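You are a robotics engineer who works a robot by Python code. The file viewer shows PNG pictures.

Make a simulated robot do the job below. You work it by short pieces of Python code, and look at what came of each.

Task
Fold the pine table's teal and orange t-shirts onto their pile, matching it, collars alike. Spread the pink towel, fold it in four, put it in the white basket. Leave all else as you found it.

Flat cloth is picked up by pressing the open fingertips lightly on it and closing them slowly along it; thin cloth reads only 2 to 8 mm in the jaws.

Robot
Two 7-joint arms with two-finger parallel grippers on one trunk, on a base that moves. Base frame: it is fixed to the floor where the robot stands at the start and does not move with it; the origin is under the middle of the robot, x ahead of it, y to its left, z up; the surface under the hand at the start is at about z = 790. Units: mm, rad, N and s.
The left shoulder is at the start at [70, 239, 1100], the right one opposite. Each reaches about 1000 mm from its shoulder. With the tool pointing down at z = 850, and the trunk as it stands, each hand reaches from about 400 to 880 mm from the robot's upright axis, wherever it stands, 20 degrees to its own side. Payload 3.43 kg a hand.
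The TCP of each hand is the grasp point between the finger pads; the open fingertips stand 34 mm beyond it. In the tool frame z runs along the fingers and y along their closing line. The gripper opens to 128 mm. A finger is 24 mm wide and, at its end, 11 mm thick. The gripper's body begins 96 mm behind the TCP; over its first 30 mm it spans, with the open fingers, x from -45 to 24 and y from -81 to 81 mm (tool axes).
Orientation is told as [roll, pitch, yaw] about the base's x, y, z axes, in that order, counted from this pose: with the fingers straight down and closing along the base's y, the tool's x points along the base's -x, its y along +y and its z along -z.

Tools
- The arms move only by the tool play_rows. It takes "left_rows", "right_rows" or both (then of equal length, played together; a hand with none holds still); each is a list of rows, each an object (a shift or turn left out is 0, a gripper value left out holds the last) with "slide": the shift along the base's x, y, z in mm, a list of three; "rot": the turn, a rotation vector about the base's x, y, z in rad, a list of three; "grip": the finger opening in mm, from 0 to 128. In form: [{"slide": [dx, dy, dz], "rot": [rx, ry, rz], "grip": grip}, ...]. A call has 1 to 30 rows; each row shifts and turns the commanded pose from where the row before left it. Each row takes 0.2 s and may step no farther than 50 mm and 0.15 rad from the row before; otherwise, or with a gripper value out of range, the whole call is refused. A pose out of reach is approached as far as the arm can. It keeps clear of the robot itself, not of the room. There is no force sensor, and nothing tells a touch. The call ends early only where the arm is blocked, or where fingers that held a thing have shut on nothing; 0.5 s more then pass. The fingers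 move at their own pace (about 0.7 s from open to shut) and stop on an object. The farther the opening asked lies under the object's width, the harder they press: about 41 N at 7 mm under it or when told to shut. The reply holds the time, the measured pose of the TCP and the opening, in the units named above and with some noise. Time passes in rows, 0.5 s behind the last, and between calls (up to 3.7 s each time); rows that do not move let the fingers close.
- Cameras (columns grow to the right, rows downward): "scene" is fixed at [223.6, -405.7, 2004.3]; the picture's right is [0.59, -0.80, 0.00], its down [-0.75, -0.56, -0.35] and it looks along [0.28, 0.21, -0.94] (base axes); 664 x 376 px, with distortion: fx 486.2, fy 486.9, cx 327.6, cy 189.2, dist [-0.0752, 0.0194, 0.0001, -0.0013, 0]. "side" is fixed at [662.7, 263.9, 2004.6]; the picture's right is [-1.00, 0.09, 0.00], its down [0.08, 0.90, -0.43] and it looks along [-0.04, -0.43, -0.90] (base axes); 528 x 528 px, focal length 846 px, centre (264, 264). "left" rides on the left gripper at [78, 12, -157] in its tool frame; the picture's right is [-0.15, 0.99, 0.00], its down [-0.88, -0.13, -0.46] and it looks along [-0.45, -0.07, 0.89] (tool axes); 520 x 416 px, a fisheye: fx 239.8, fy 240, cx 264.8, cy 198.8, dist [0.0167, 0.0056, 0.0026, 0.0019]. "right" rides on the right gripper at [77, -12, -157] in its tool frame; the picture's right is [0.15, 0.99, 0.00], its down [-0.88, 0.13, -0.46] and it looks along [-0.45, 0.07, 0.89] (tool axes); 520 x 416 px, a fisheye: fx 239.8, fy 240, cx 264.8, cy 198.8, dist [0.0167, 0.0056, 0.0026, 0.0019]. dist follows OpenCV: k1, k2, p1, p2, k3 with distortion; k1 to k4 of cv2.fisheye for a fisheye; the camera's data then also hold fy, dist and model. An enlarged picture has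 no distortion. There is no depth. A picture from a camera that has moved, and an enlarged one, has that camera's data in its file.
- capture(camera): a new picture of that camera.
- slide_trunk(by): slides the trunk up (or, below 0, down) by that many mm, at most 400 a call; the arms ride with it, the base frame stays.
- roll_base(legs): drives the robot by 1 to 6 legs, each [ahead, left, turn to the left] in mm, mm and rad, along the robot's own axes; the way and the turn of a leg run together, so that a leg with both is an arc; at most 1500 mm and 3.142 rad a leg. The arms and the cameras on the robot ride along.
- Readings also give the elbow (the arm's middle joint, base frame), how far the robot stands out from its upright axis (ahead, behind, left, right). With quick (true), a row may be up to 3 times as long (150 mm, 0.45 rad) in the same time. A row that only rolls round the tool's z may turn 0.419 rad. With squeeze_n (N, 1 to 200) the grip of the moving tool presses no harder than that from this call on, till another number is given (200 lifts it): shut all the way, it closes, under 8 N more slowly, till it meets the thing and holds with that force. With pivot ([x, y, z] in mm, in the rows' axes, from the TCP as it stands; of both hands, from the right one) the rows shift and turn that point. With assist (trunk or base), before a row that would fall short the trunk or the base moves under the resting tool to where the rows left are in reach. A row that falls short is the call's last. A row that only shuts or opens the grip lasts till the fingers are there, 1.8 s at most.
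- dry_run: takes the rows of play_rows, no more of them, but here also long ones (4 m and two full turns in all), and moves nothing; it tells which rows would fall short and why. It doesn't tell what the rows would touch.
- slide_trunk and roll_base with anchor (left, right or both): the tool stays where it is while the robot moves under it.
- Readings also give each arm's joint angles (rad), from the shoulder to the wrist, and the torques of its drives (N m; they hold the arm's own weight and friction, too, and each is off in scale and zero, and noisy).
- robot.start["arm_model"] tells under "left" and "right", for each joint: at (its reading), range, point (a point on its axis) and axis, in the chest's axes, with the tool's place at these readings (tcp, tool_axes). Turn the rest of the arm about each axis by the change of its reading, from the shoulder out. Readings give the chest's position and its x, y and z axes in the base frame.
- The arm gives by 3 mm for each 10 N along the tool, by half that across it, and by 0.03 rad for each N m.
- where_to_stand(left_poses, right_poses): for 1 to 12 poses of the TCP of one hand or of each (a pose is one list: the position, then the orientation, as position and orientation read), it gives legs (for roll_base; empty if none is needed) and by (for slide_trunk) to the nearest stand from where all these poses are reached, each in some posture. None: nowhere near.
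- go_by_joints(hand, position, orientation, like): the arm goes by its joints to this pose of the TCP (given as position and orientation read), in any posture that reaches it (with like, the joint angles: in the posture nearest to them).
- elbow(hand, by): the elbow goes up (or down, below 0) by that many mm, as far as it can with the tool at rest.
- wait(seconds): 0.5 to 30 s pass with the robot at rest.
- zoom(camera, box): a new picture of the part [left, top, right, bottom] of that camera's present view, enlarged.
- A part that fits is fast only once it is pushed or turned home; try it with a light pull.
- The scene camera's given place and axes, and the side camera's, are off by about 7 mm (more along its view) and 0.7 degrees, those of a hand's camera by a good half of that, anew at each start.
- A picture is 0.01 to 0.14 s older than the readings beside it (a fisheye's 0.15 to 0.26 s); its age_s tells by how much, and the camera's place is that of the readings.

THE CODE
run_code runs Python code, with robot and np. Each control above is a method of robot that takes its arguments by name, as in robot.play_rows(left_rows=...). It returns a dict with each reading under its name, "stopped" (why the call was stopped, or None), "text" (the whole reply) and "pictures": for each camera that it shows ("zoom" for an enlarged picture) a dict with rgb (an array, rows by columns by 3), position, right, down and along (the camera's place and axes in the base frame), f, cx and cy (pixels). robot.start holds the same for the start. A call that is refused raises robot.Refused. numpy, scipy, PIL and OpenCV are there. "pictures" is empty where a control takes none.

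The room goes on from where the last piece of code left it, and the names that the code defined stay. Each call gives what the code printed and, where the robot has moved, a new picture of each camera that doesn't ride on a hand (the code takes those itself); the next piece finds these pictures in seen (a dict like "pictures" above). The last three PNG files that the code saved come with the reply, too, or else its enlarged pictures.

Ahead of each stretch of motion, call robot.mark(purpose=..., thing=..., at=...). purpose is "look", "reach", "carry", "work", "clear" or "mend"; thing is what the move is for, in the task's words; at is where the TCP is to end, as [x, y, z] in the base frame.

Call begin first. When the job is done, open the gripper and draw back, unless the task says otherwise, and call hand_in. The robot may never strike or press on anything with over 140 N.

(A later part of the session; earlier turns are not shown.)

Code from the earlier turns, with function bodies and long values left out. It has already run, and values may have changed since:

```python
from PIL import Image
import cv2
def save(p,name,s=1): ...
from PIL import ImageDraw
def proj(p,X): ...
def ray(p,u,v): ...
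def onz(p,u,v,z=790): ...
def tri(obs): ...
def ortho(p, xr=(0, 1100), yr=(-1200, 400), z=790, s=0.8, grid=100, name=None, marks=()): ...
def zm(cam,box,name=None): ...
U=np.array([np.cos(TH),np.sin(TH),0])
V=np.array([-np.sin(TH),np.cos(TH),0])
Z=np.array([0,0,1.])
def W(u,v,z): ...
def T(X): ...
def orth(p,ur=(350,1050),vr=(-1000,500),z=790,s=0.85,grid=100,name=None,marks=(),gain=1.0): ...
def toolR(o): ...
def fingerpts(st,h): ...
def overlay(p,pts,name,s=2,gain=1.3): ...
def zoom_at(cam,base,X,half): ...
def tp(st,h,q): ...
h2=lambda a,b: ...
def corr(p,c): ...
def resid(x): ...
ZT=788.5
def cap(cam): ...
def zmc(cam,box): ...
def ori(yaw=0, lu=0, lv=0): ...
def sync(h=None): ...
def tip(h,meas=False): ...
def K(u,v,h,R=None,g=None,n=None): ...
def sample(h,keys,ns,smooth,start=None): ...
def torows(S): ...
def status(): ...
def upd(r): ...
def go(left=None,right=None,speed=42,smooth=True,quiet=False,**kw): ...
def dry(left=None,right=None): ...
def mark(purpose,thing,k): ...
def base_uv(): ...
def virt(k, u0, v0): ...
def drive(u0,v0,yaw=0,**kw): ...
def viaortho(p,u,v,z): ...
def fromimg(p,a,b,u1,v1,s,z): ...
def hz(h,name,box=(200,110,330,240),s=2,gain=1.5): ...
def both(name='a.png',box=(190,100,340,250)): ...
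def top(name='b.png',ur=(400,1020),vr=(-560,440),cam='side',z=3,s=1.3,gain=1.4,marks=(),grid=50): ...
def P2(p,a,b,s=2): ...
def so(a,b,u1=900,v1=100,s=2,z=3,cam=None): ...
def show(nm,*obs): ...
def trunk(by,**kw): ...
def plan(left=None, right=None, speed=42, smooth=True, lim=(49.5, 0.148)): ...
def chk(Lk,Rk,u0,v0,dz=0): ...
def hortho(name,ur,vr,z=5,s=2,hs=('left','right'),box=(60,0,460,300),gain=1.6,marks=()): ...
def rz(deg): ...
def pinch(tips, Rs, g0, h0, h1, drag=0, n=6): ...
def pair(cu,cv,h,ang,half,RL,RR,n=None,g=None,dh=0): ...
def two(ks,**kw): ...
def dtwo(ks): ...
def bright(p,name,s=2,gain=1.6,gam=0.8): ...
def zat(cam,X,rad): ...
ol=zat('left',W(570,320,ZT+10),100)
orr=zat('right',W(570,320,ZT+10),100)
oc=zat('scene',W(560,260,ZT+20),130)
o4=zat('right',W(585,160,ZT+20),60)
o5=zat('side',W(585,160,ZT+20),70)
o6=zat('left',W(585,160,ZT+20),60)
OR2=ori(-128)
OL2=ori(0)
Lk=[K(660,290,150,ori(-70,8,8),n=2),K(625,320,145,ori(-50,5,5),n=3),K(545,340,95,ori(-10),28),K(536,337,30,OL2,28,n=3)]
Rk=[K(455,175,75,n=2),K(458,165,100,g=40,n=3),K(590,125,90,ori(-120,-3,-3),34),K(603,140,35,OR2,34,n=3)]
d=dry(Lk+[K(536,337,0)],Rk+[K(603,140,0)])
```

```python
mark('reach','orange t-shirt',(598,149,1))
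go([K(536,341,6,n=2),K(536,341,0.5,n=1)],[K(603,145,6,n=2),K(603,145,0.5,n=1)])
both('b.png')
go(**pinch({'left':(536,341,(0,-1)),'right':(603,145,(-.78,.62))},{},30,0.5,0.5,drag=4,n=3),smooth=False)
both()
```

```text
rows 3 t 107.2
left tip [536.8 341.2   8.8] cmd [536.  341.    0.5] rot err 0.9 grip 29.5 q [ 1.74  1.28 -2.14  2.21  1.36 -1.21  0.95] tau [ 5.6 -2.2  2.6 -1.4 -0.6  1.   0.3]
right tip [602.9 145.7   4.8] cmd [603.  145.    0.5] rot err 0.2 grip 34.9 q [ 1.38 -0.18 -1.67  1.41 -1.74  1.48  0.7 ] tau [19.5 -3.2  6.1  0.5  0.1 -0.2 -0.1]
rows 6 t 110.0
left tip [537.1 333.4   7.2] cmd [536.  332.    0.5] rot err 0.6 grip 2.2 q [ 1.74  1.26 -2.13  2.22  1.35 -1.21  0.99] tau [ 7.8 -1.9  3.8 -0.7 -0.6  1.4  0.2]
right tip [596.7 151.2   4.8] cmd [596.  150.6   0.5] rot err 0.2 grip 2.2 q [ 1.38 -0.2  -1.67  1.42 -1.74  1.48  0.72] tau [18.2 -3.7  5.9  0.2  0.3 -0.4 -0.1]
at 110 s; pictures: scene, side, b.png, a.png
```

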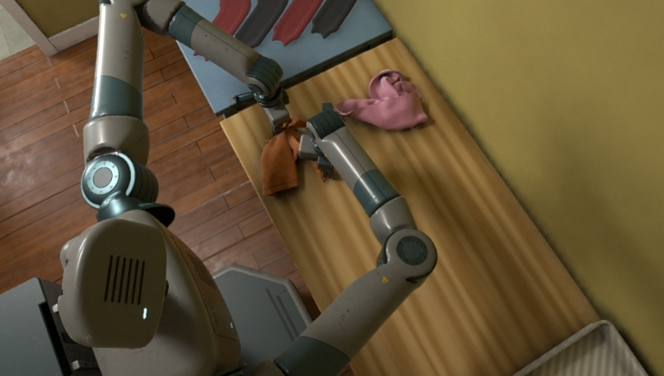

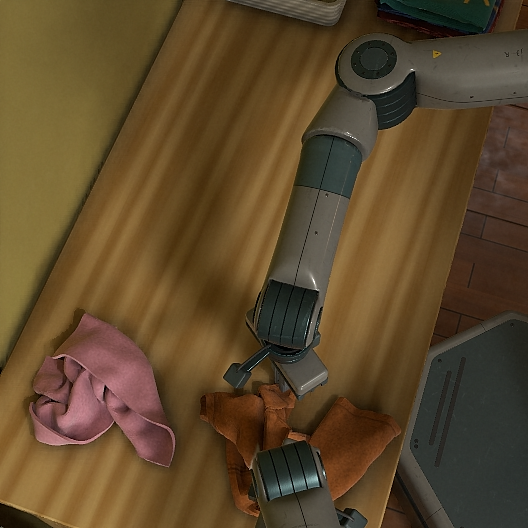

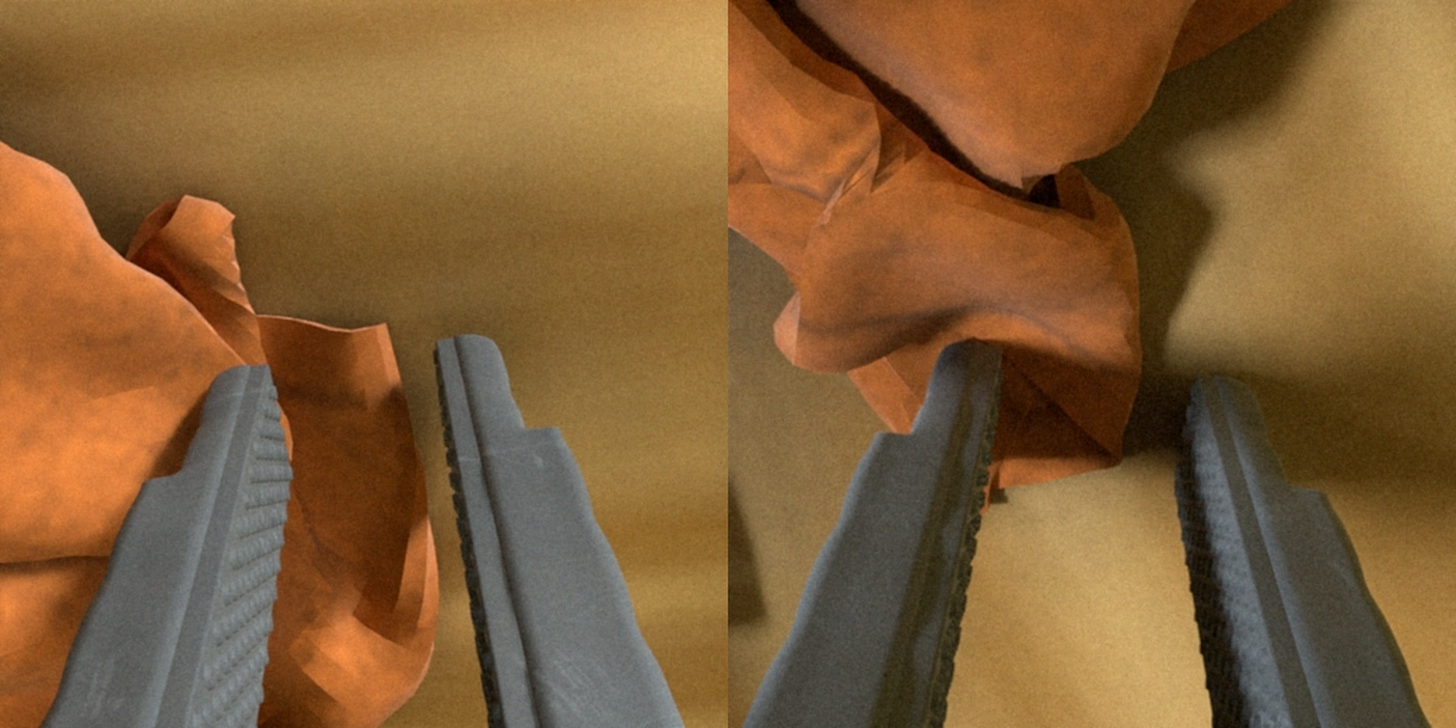

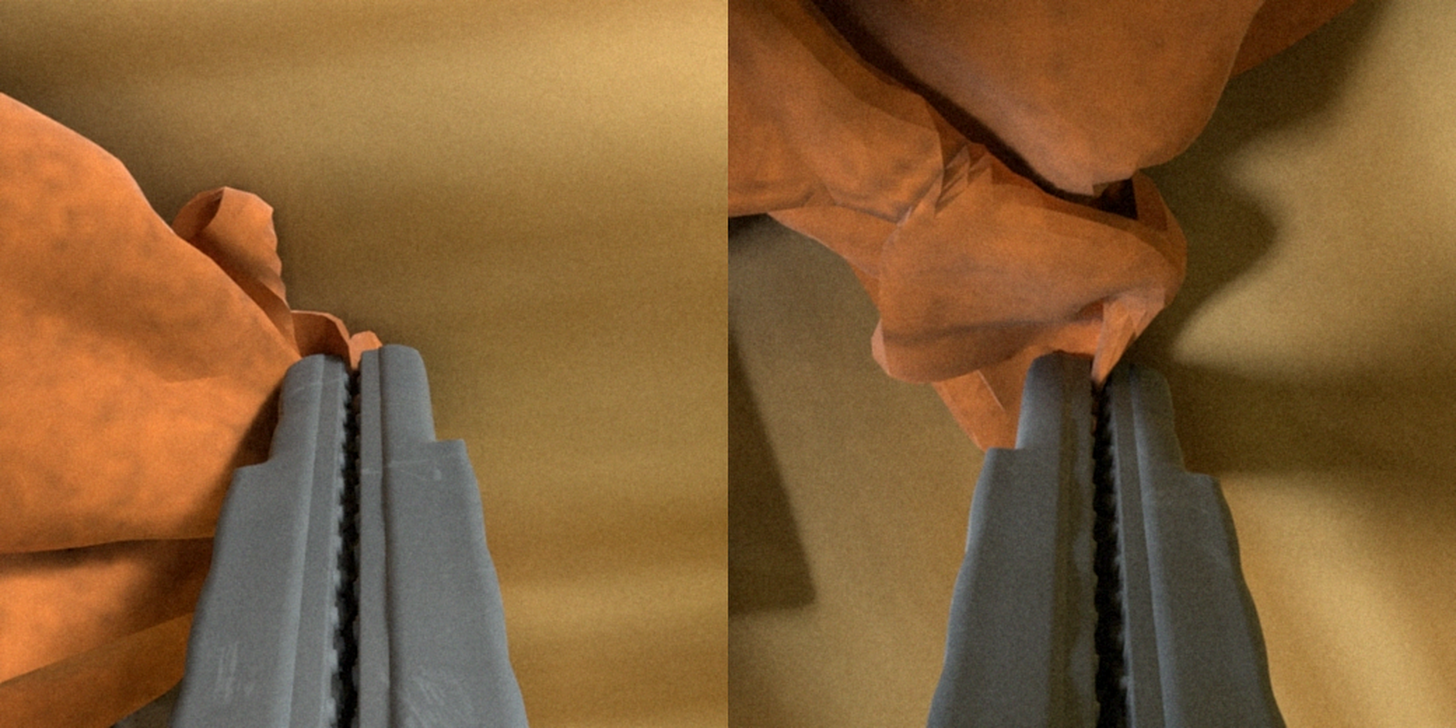

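```python
Lk=[K(545,345,70,ori(-15),n=3),K(585,290,210,ori(-60),n=5),K(620,160,340,ori(-90),n=5)]
Rk=[K(597,130,70,ori(-122)),K(605,-30,210,ori(-102)),K(620,-260,340,ori(-90))]
d=dry(Lk,Rk)
if d['text'].startswith('every'):
    mark('work','orange t-shirt',(620,160,540))
    go(Lk,Rk)
    trunk(200);status()
    save(cap('left'),'a.png',2);save(cap('right'),'b.png',2)
```

```text
every row is in reach
rows 16 t 114.0
left tip [620.  161.1 339.9] cmd [620. 160. 340.] rot err 0.3 grip 1.8 q [ 2.18  0.77 -1.77  1.94  2.06 -1.63 -0.43] tau [18.8 -5.2  7.7 -5.1 -0.6  0.6  0.2]
right tip [ 620.7 -259.7  340.5] cmd [ 620. -260.  340.] rot err 0.2 grip 2.2 q [ 2.    0.73 -1.52  1.93 -1.15  1.77 -0.31] tau [20.1 -4.   7.5 -4.3  0.   0.1 -0.1]
trunk None [76.5, -103.0, 1378.2]
left tip [620.6 160.8 539.4] cmd [620.6 160.8 539.4] rot err 0.0 grip 1.8 q [ 2.18  0.77 -1.77  1.94  2.06 -1.63 -0.43] tau [19.4 -5.2  8.4 -4.4 -0.5  0.5  0.3]
right tip [ 621.  -260.1  540.4] cmd [ 621.  -260.1  540.4] rot err 0.0 grip 2.2 q [ 2.    0.73 -1.52  1.93 -1.14  1.77 -0.31] tau [20.3 -3.   7.9 -4.   0.1  0.  -0. ]
at 117 s; pictures: scene, side, a.png, b.png
```

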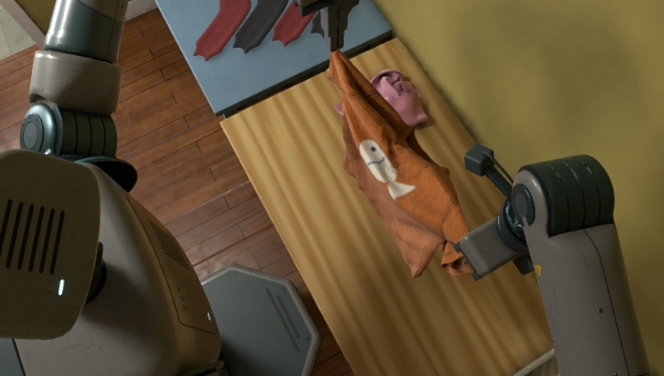

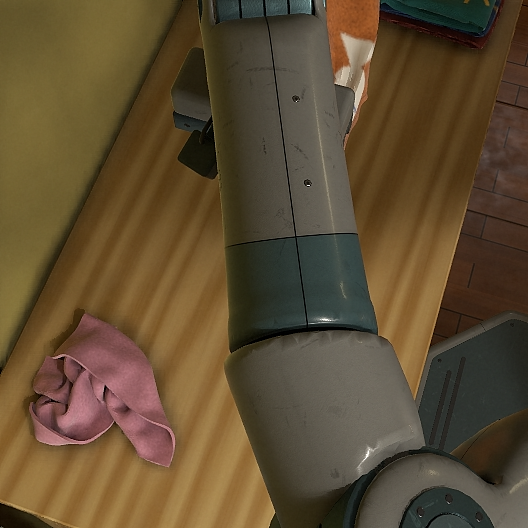

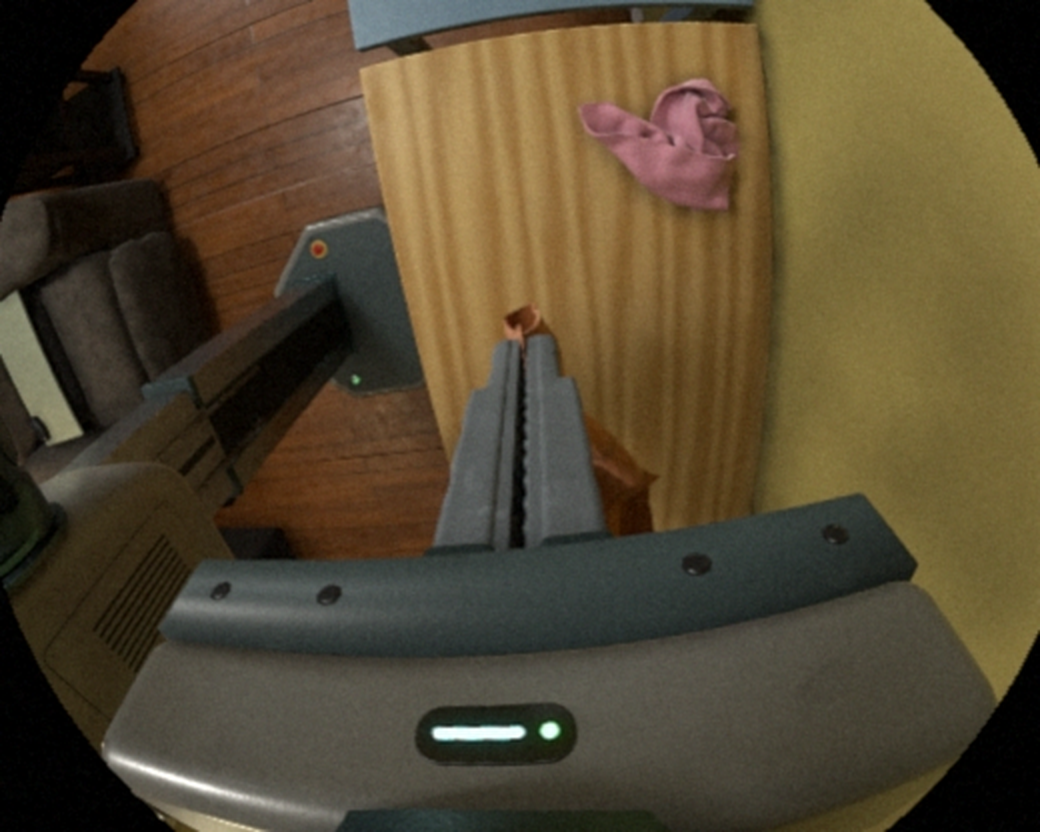

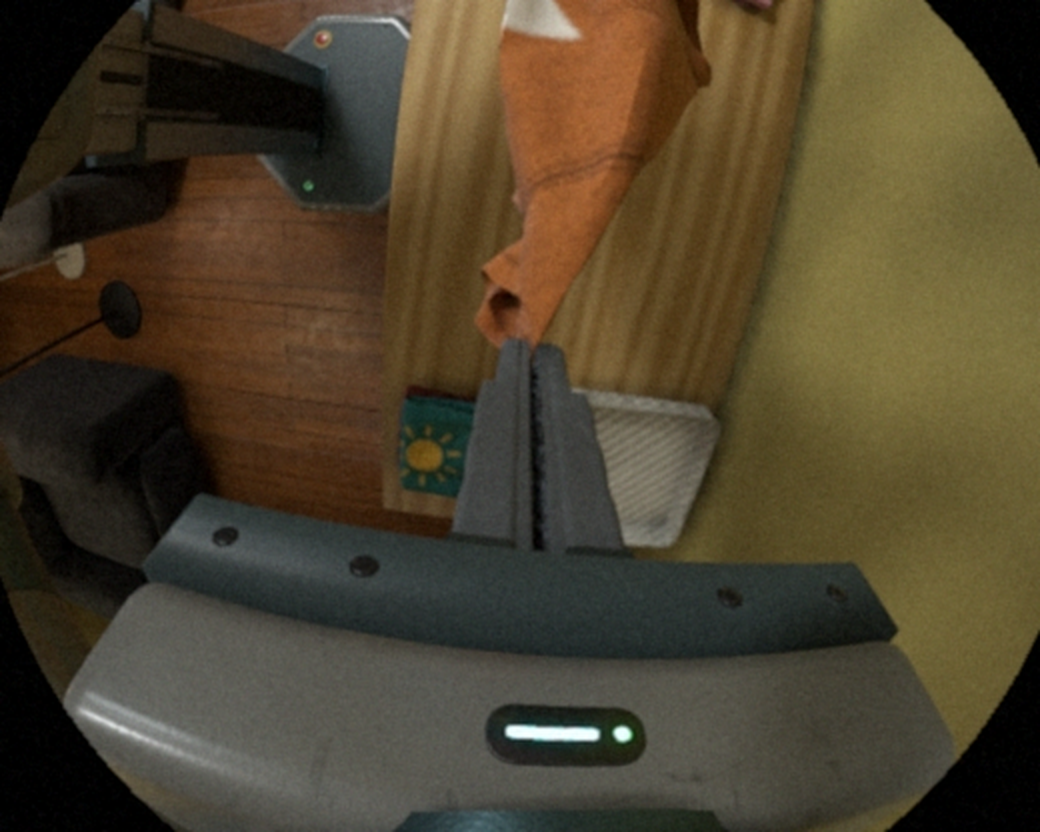

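```python
oc=zmc('scene',[290,40,500,290]);bright(oc,'a.png',2,1.3)
def vorth(p,u,vr,hr,s=1.5,name='b.png',gain=1.5):
    H=int((hr[1]-hr[0])*s);Wd=int((vr[1]-vr[0])*s)
    hs=hr[1]-(np.arange(H)+.5)/s;vs=vr[1]-(np.arange(Wd)+.5)/s
    X=u*U+vs[None,:,None]*V+(hs[:,None,None]+ZT)*Z
    uv=proj(p,X).astype(np.float32);im=cv2.remap(np.ascontiguousarray(p['rgb']),uv[...,0],uv[...,1],cv2.INTER_CUBIC)
    I=Image.fromarray(np.clip(im*gain,0,255).astype(np.uint8));D=ImageDraw.Draw(I,'RGBA')
    for x in range(int(np.ceil(hr[0]/50))*50,int(hr[1])+1,50):
        D.line([(0,(hr[1]-x)*s),(Wd,(hr[1]-x)*s)],fill=(255,255,255,40));D.text((2,(hr[1]-x)*s),str(x),fill=(255,255,0))
    for y in range(int(np.ceil(vr[0]/50))*50,int(vr[1])+1,50):
        D.line([((vr[1]-y)*s,0),((vr[1]-y)*s,H)],fill=(255,255,255,40));D.text(((vr[1]-y)*s+2,2),str(y),fill=(255,255,0))
    I.save(name)
vorth(oc,620,(-350,250),(0,600))
hz('right','c.png',(170,0,400,200))
```

```text
at 117 s; pictures: a.png, b.png, c.png
```

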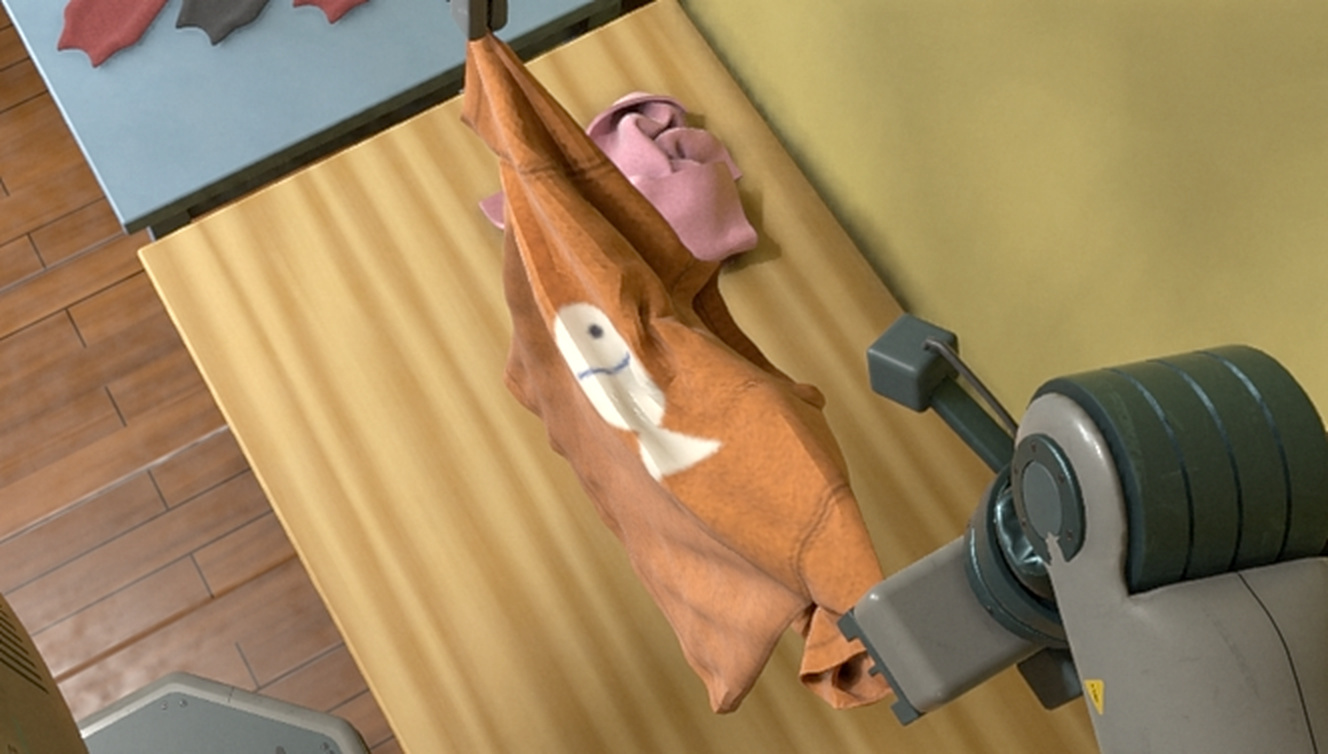

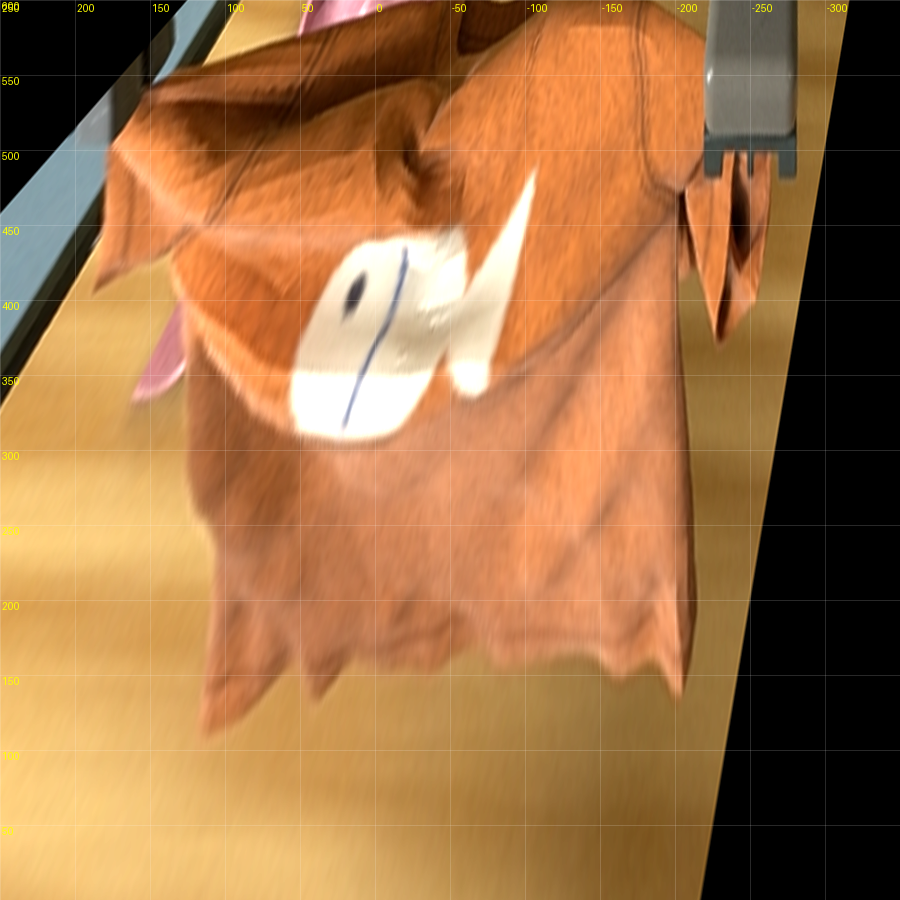

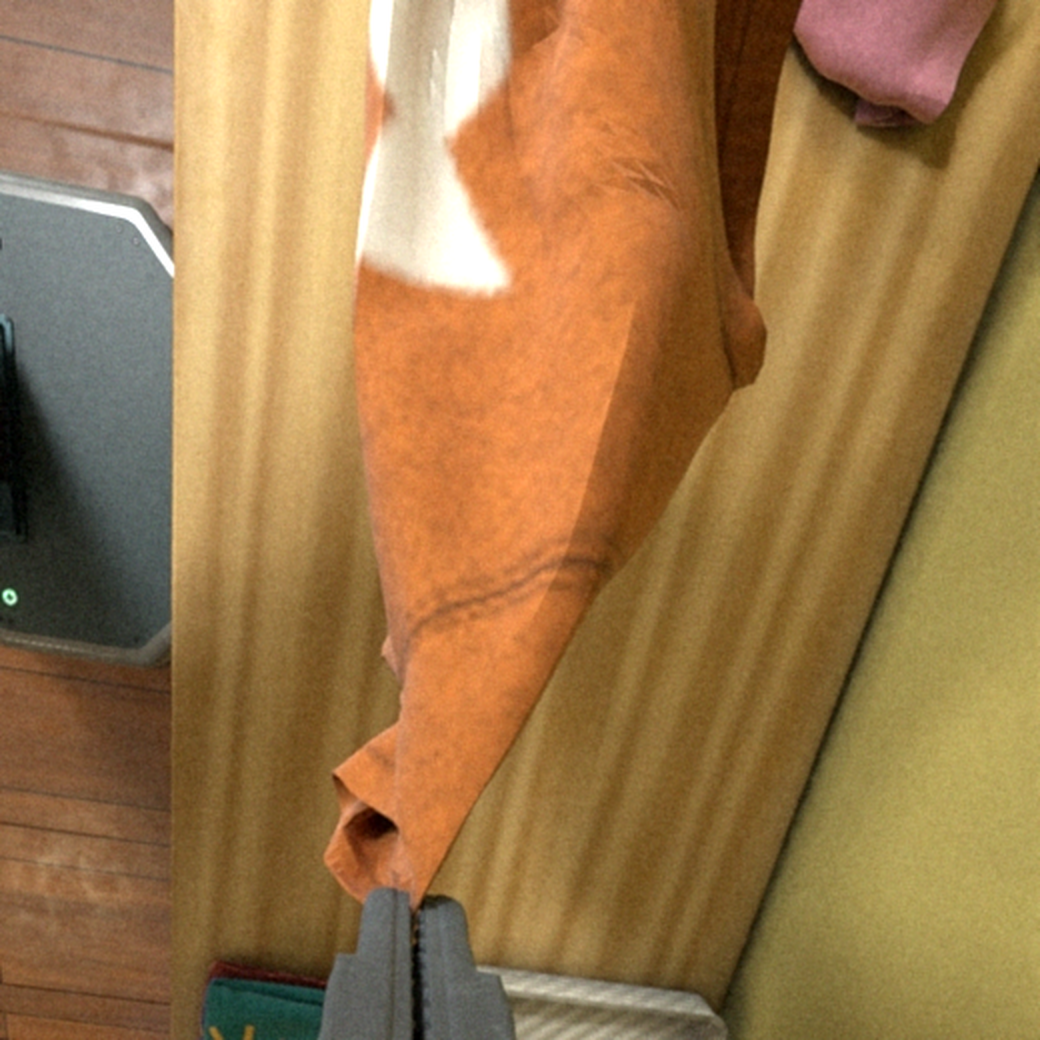

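```python
mark('work','orange t-shirt',(680,145,520))
go([K(680,145,525,n=6)],[K(680,-375,525,n=6)])
oc=zmc('scene',[330,40,560,330]);bright(oc,'a.png',2,1.3)
vorth(oc,680,(-420,200),(0,600))
hz('right','c.png',(170,0,400,200))
```

```text
rows 6 t 119.2
left tip [679.7 143.1 525.5] cmd [680. 145. 525.] rot err 0.3 grip 1.8 q [ 2.1   0.68 -1.78  1.77  2.   -1.62 -0.52] tau [21.1 -1.5  7.2 -5.1 -1.3 -0.2  0.2]
right tip [ 679.9 -374.9  524.1] cmd [ 680. -375.  525.] rot err 0.2 grip 2.2 q [ 1.99  0.88 -1.62  1.76 -1.25  1.79 -0.66] tau [20.1 -3.1  7.3 -4.2 -0.7  0.8 -0.1]
at 121 s; pictures: scene, side, a.png, b.png, c.png
```

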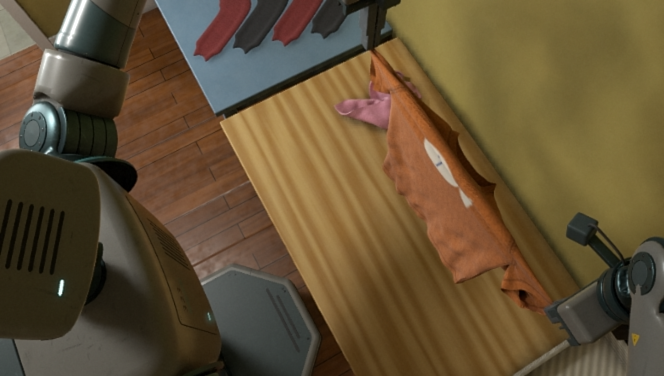

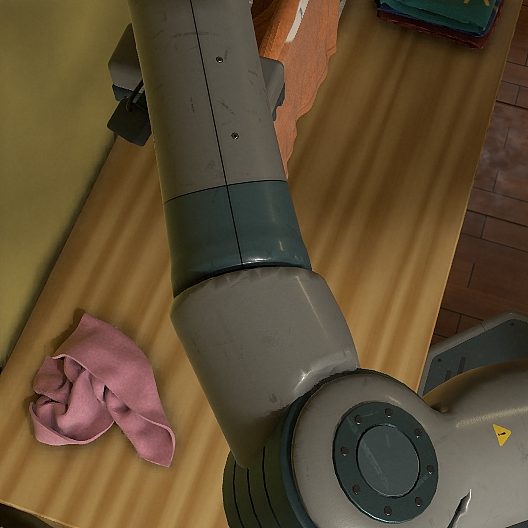

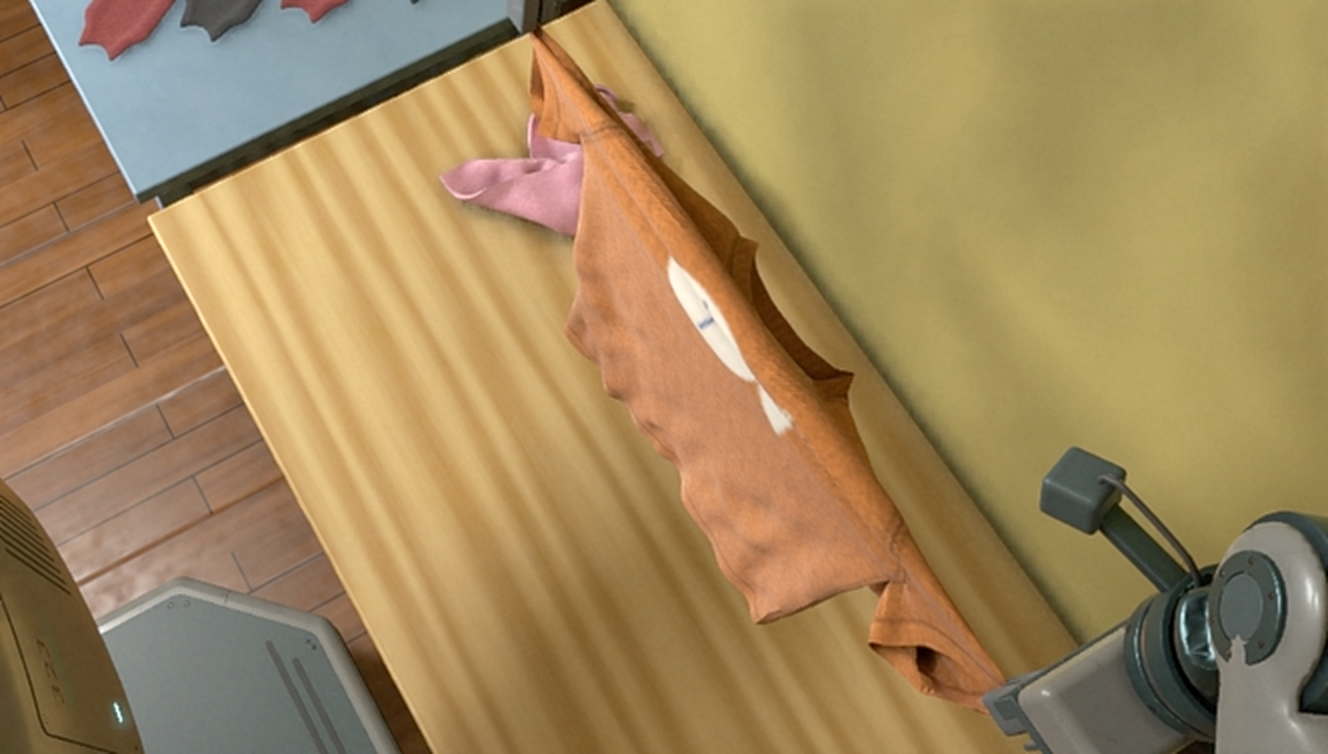

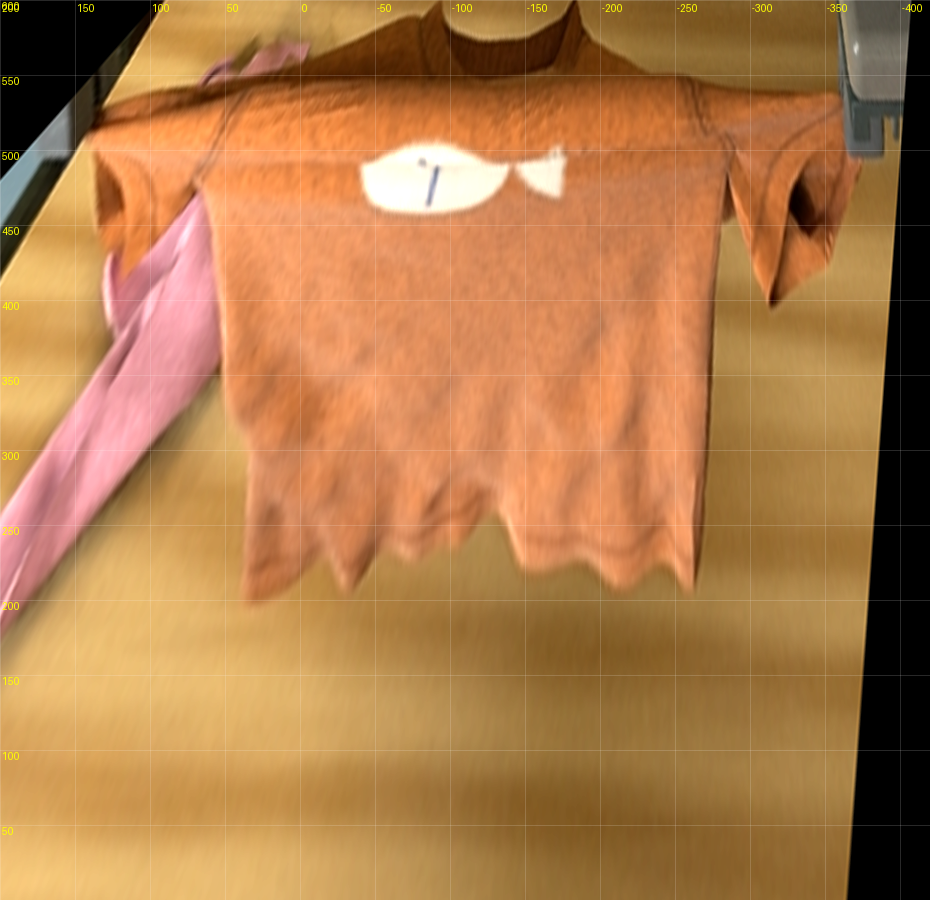

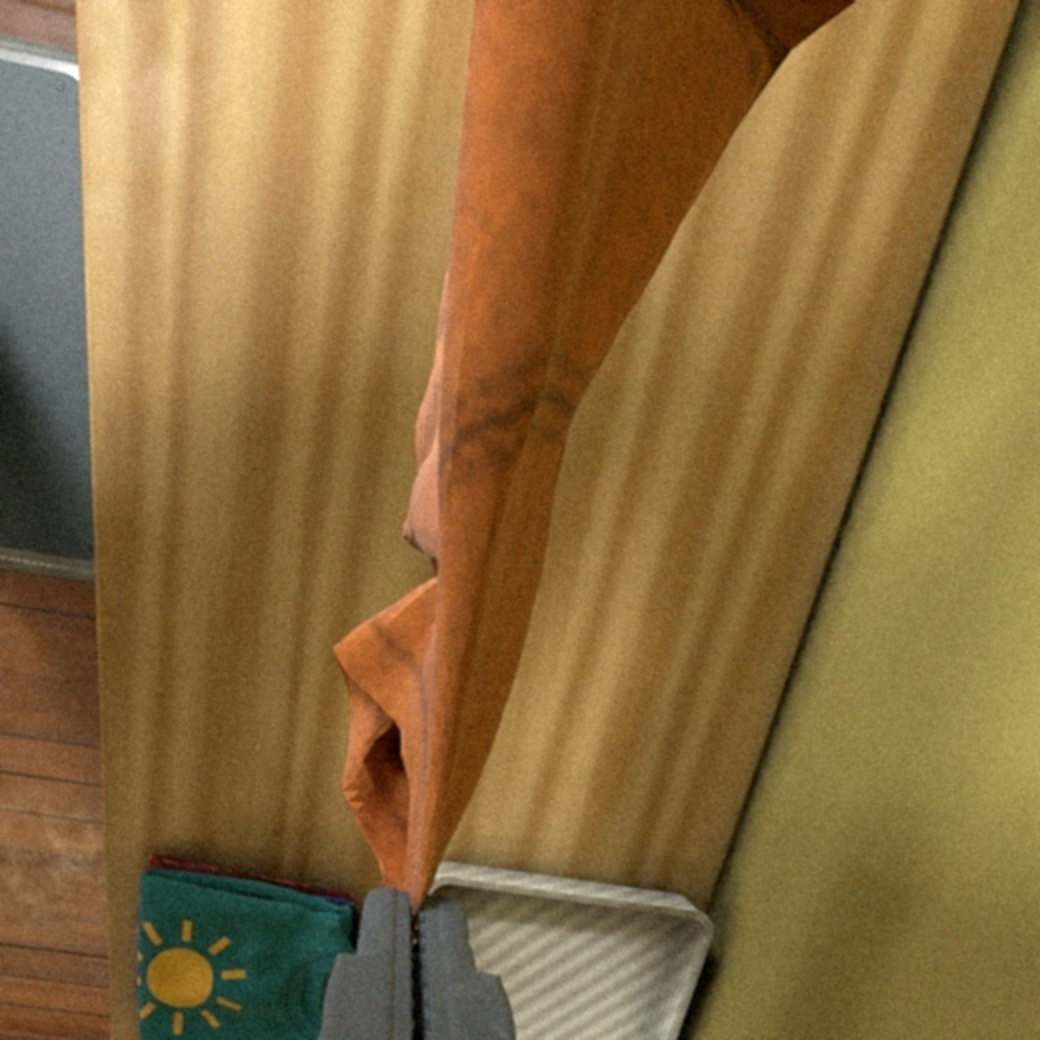

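```python
def sym(u,h,sp,lu=0,vc=-140,n=None,g=None,yl=-90,yr=-90): return K(u,vc+sp/2,h,ori(yl,lu),g,n),K(u,vc-sp/2,h,ori(yr,lu),g,n)
ks=[sym(820,362,514,-18,-132,4),sym(912,345,512,-30,n=4),sym(850,287,512,-32,n=3),sym(740,200,512,-35,n=4),sym(630,100,512,-38,n=4),sym(562,26,510,-40,n=4)]
up=lambda ks,dz:[(dict(a,p=a['p']+[0,0,dz]),dict(b,p=b['p']+[0,0,dz])) for a,b in ks]
d=dtwo(up(ks,160))
if d['text'].startswith('every'):
    mark('work','orange t-shirt',(562,115,26))
    trunk(-160)
    two(ks)
    top('a.png',vr=(-480,200),ur=(400,1010),s=1.6,cam='scene');top('b.png',vr=(-480,200),ur=(400,1010),s=1.6);
    save(cap('right'),'c.png',2)
```

```text
left hand would fall short: row 6 (row 6: joint 4 at its end (1 is at the shoulder); short by 91.0 mm and 0.035 rad; the last pose is in reach with the trunk moved by 50.0 mm; with assist the robot looks for a place from which the rows are in reach)
right hand would fall short: row 6 (row 6: joint 4 at its end (1 is at the shoulder); short by 64.0 mm and 0.035 rad; the last pose is in reach with the trunk moved by 50.0 mm; with assist the robot looks for a place from which the rows are in reach)
at 121 s; pictures: scene, side
```

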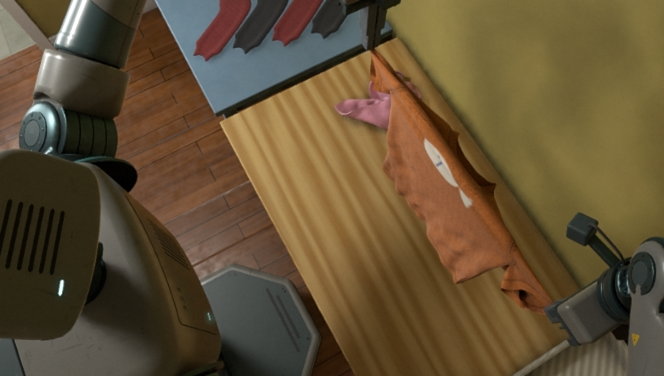

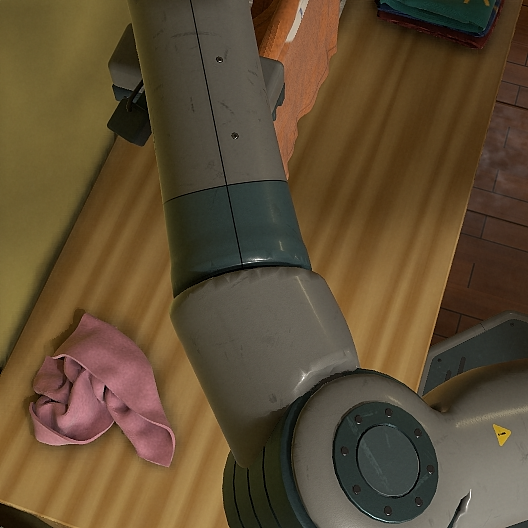

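```python
ks=[sym(820,362,514,-18,-132,4),sym(912,345,512,-30,n=4),sym(850,287,512,-30,n=3),sym(740,200,512,-27,n=4),sym(630,100,512,-21,n=4),sym(562,24,510,-17,n=4)]
d=dtwo(up(ks,160))
if d['text'].startswith('every'):
    mark('work','orange t-shirt',(562,115,24))
    trunk(-160)
    two(ks)
    top('a.png',vr=(-480,200),ur=(400,1010),s=1.6,cam='scene');top('b.png',vr=(-480,200),ur=(400,1010),s=1.6);
    save(cap('right'),'c.png',2)
```

```text
every row is in reach
trunk None [75.5, -103.2, 1218.4]
rows 23 t 128.8
left tip [562.  115.4  23.2] cmd [562. 115.  24.] rot err 0.5 grip 1.8 q [ 1.56  0.68 -2.12  2.42  0.83 -1.32  0.34] tau [18.5  2.3  6.   0.9 -0.5 -0.1  0.2]
right tip [ 562.5 -395.2   24.6] cmd [ 562. -395.   24.] rot err 0.7 grip 2.2 q [ 1.41  1.2  -1.92  2.4  -2.3   1.22 -0.21] tau [12.   4.2  5.7  1.3 -0.4  0.6  0. ]
at 129 s; pictures: scene, side, a.png, b.png, c.png
```

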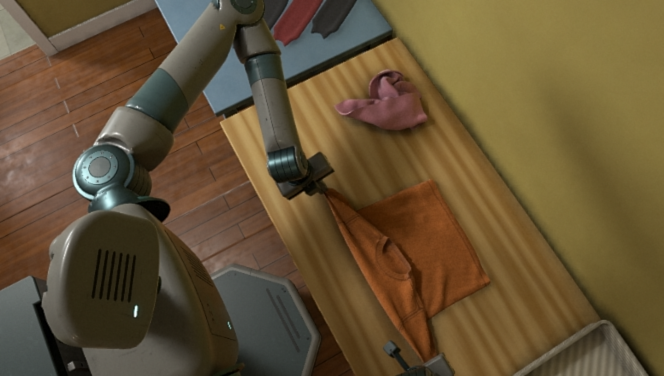

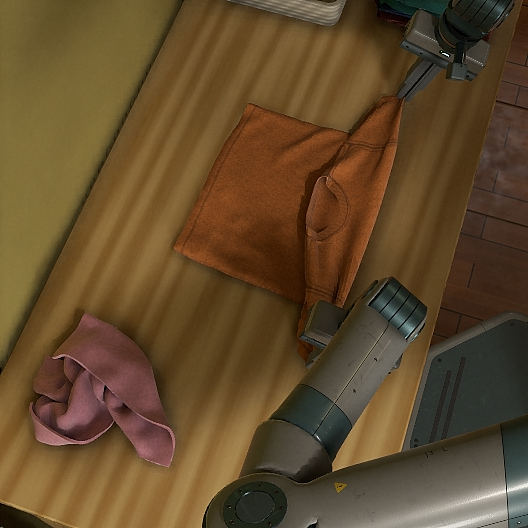

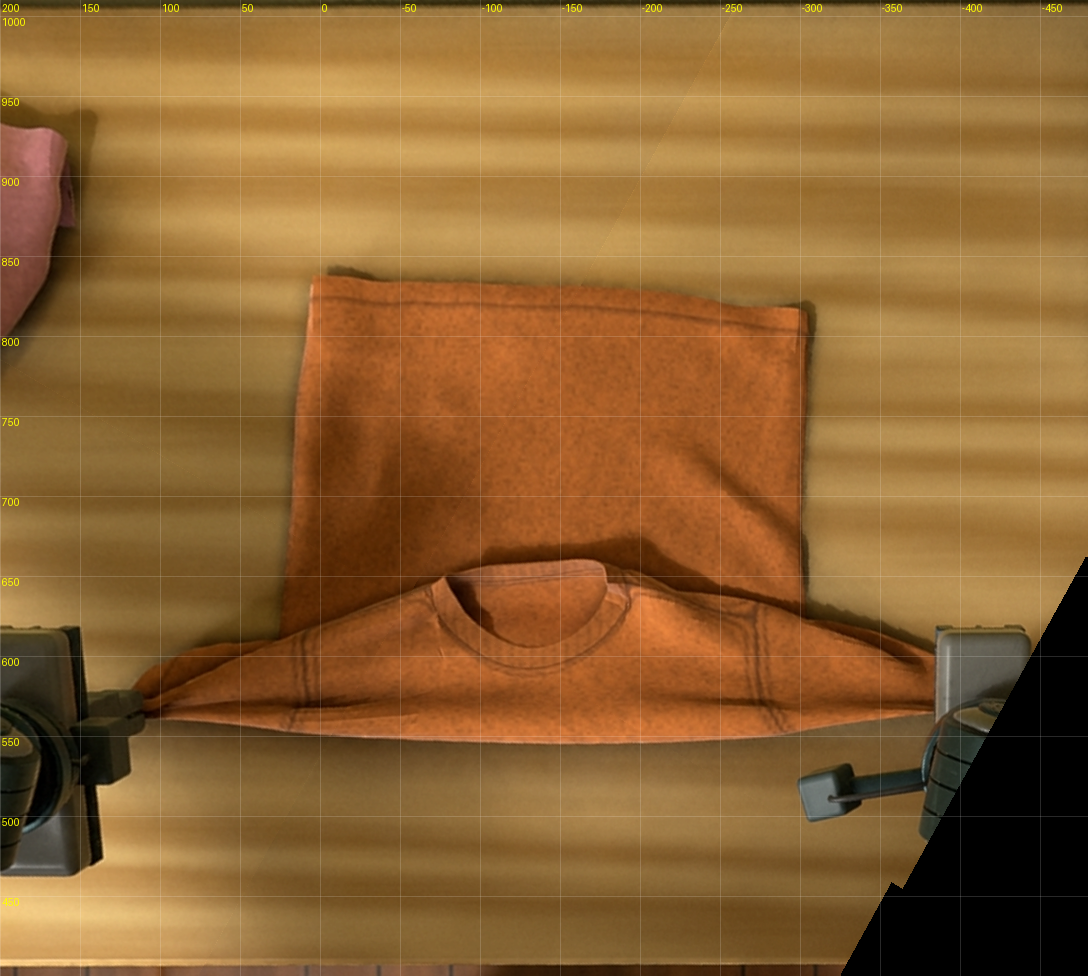

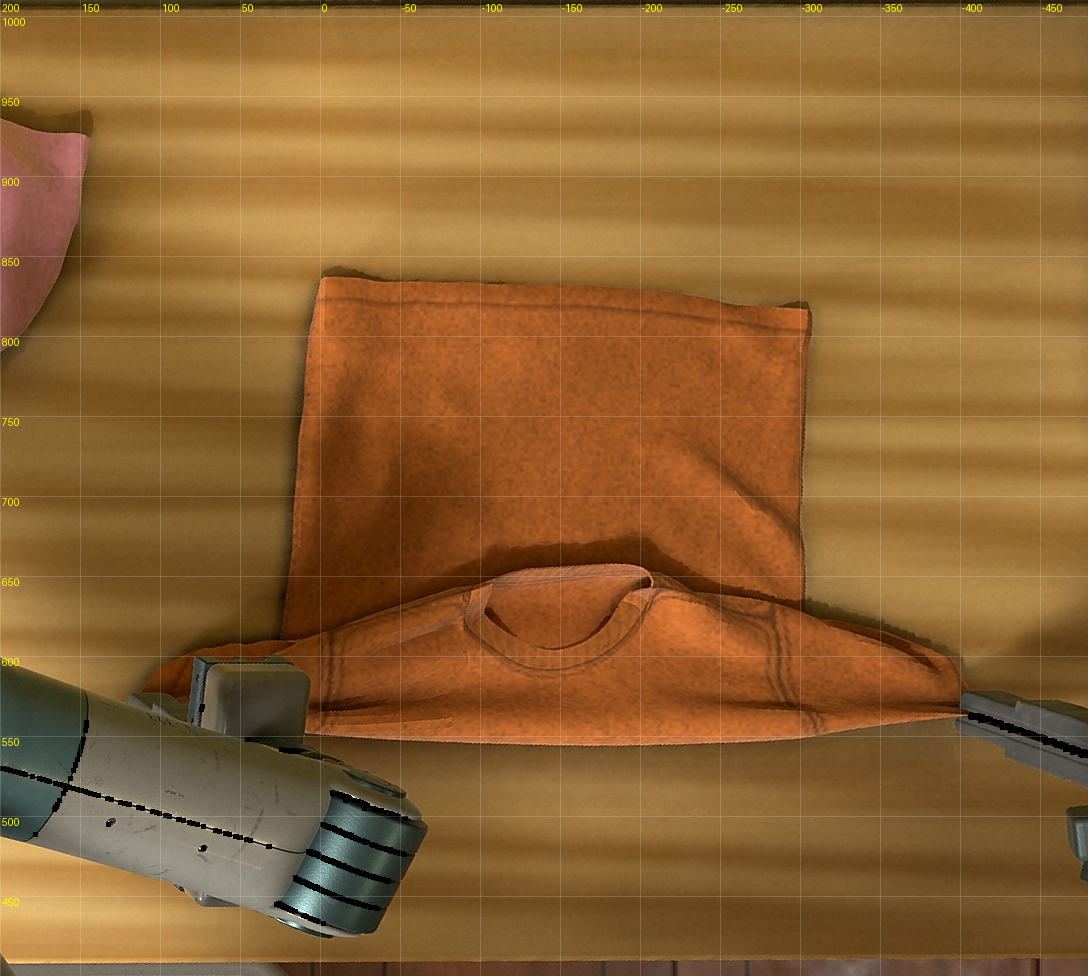

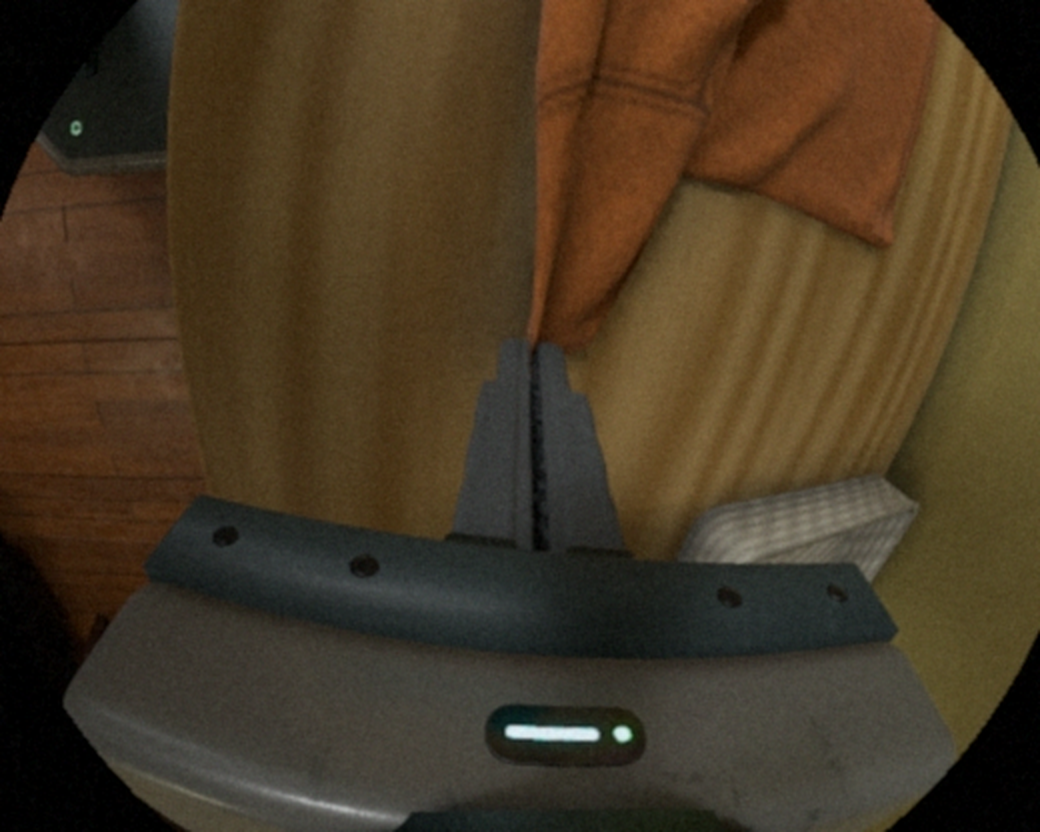

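```python
oa=zat('side',W(760,-30,ZT),120);bright(oa,'a.png',2,1.3)
ob=zat('right',W(760,-260,ZT),130);bright(ob,'b.png',2,1.4)
save(cap('left'),'c.png',2)
```

```text
at 129 s; pictures: a.png, b.png, c.png
```

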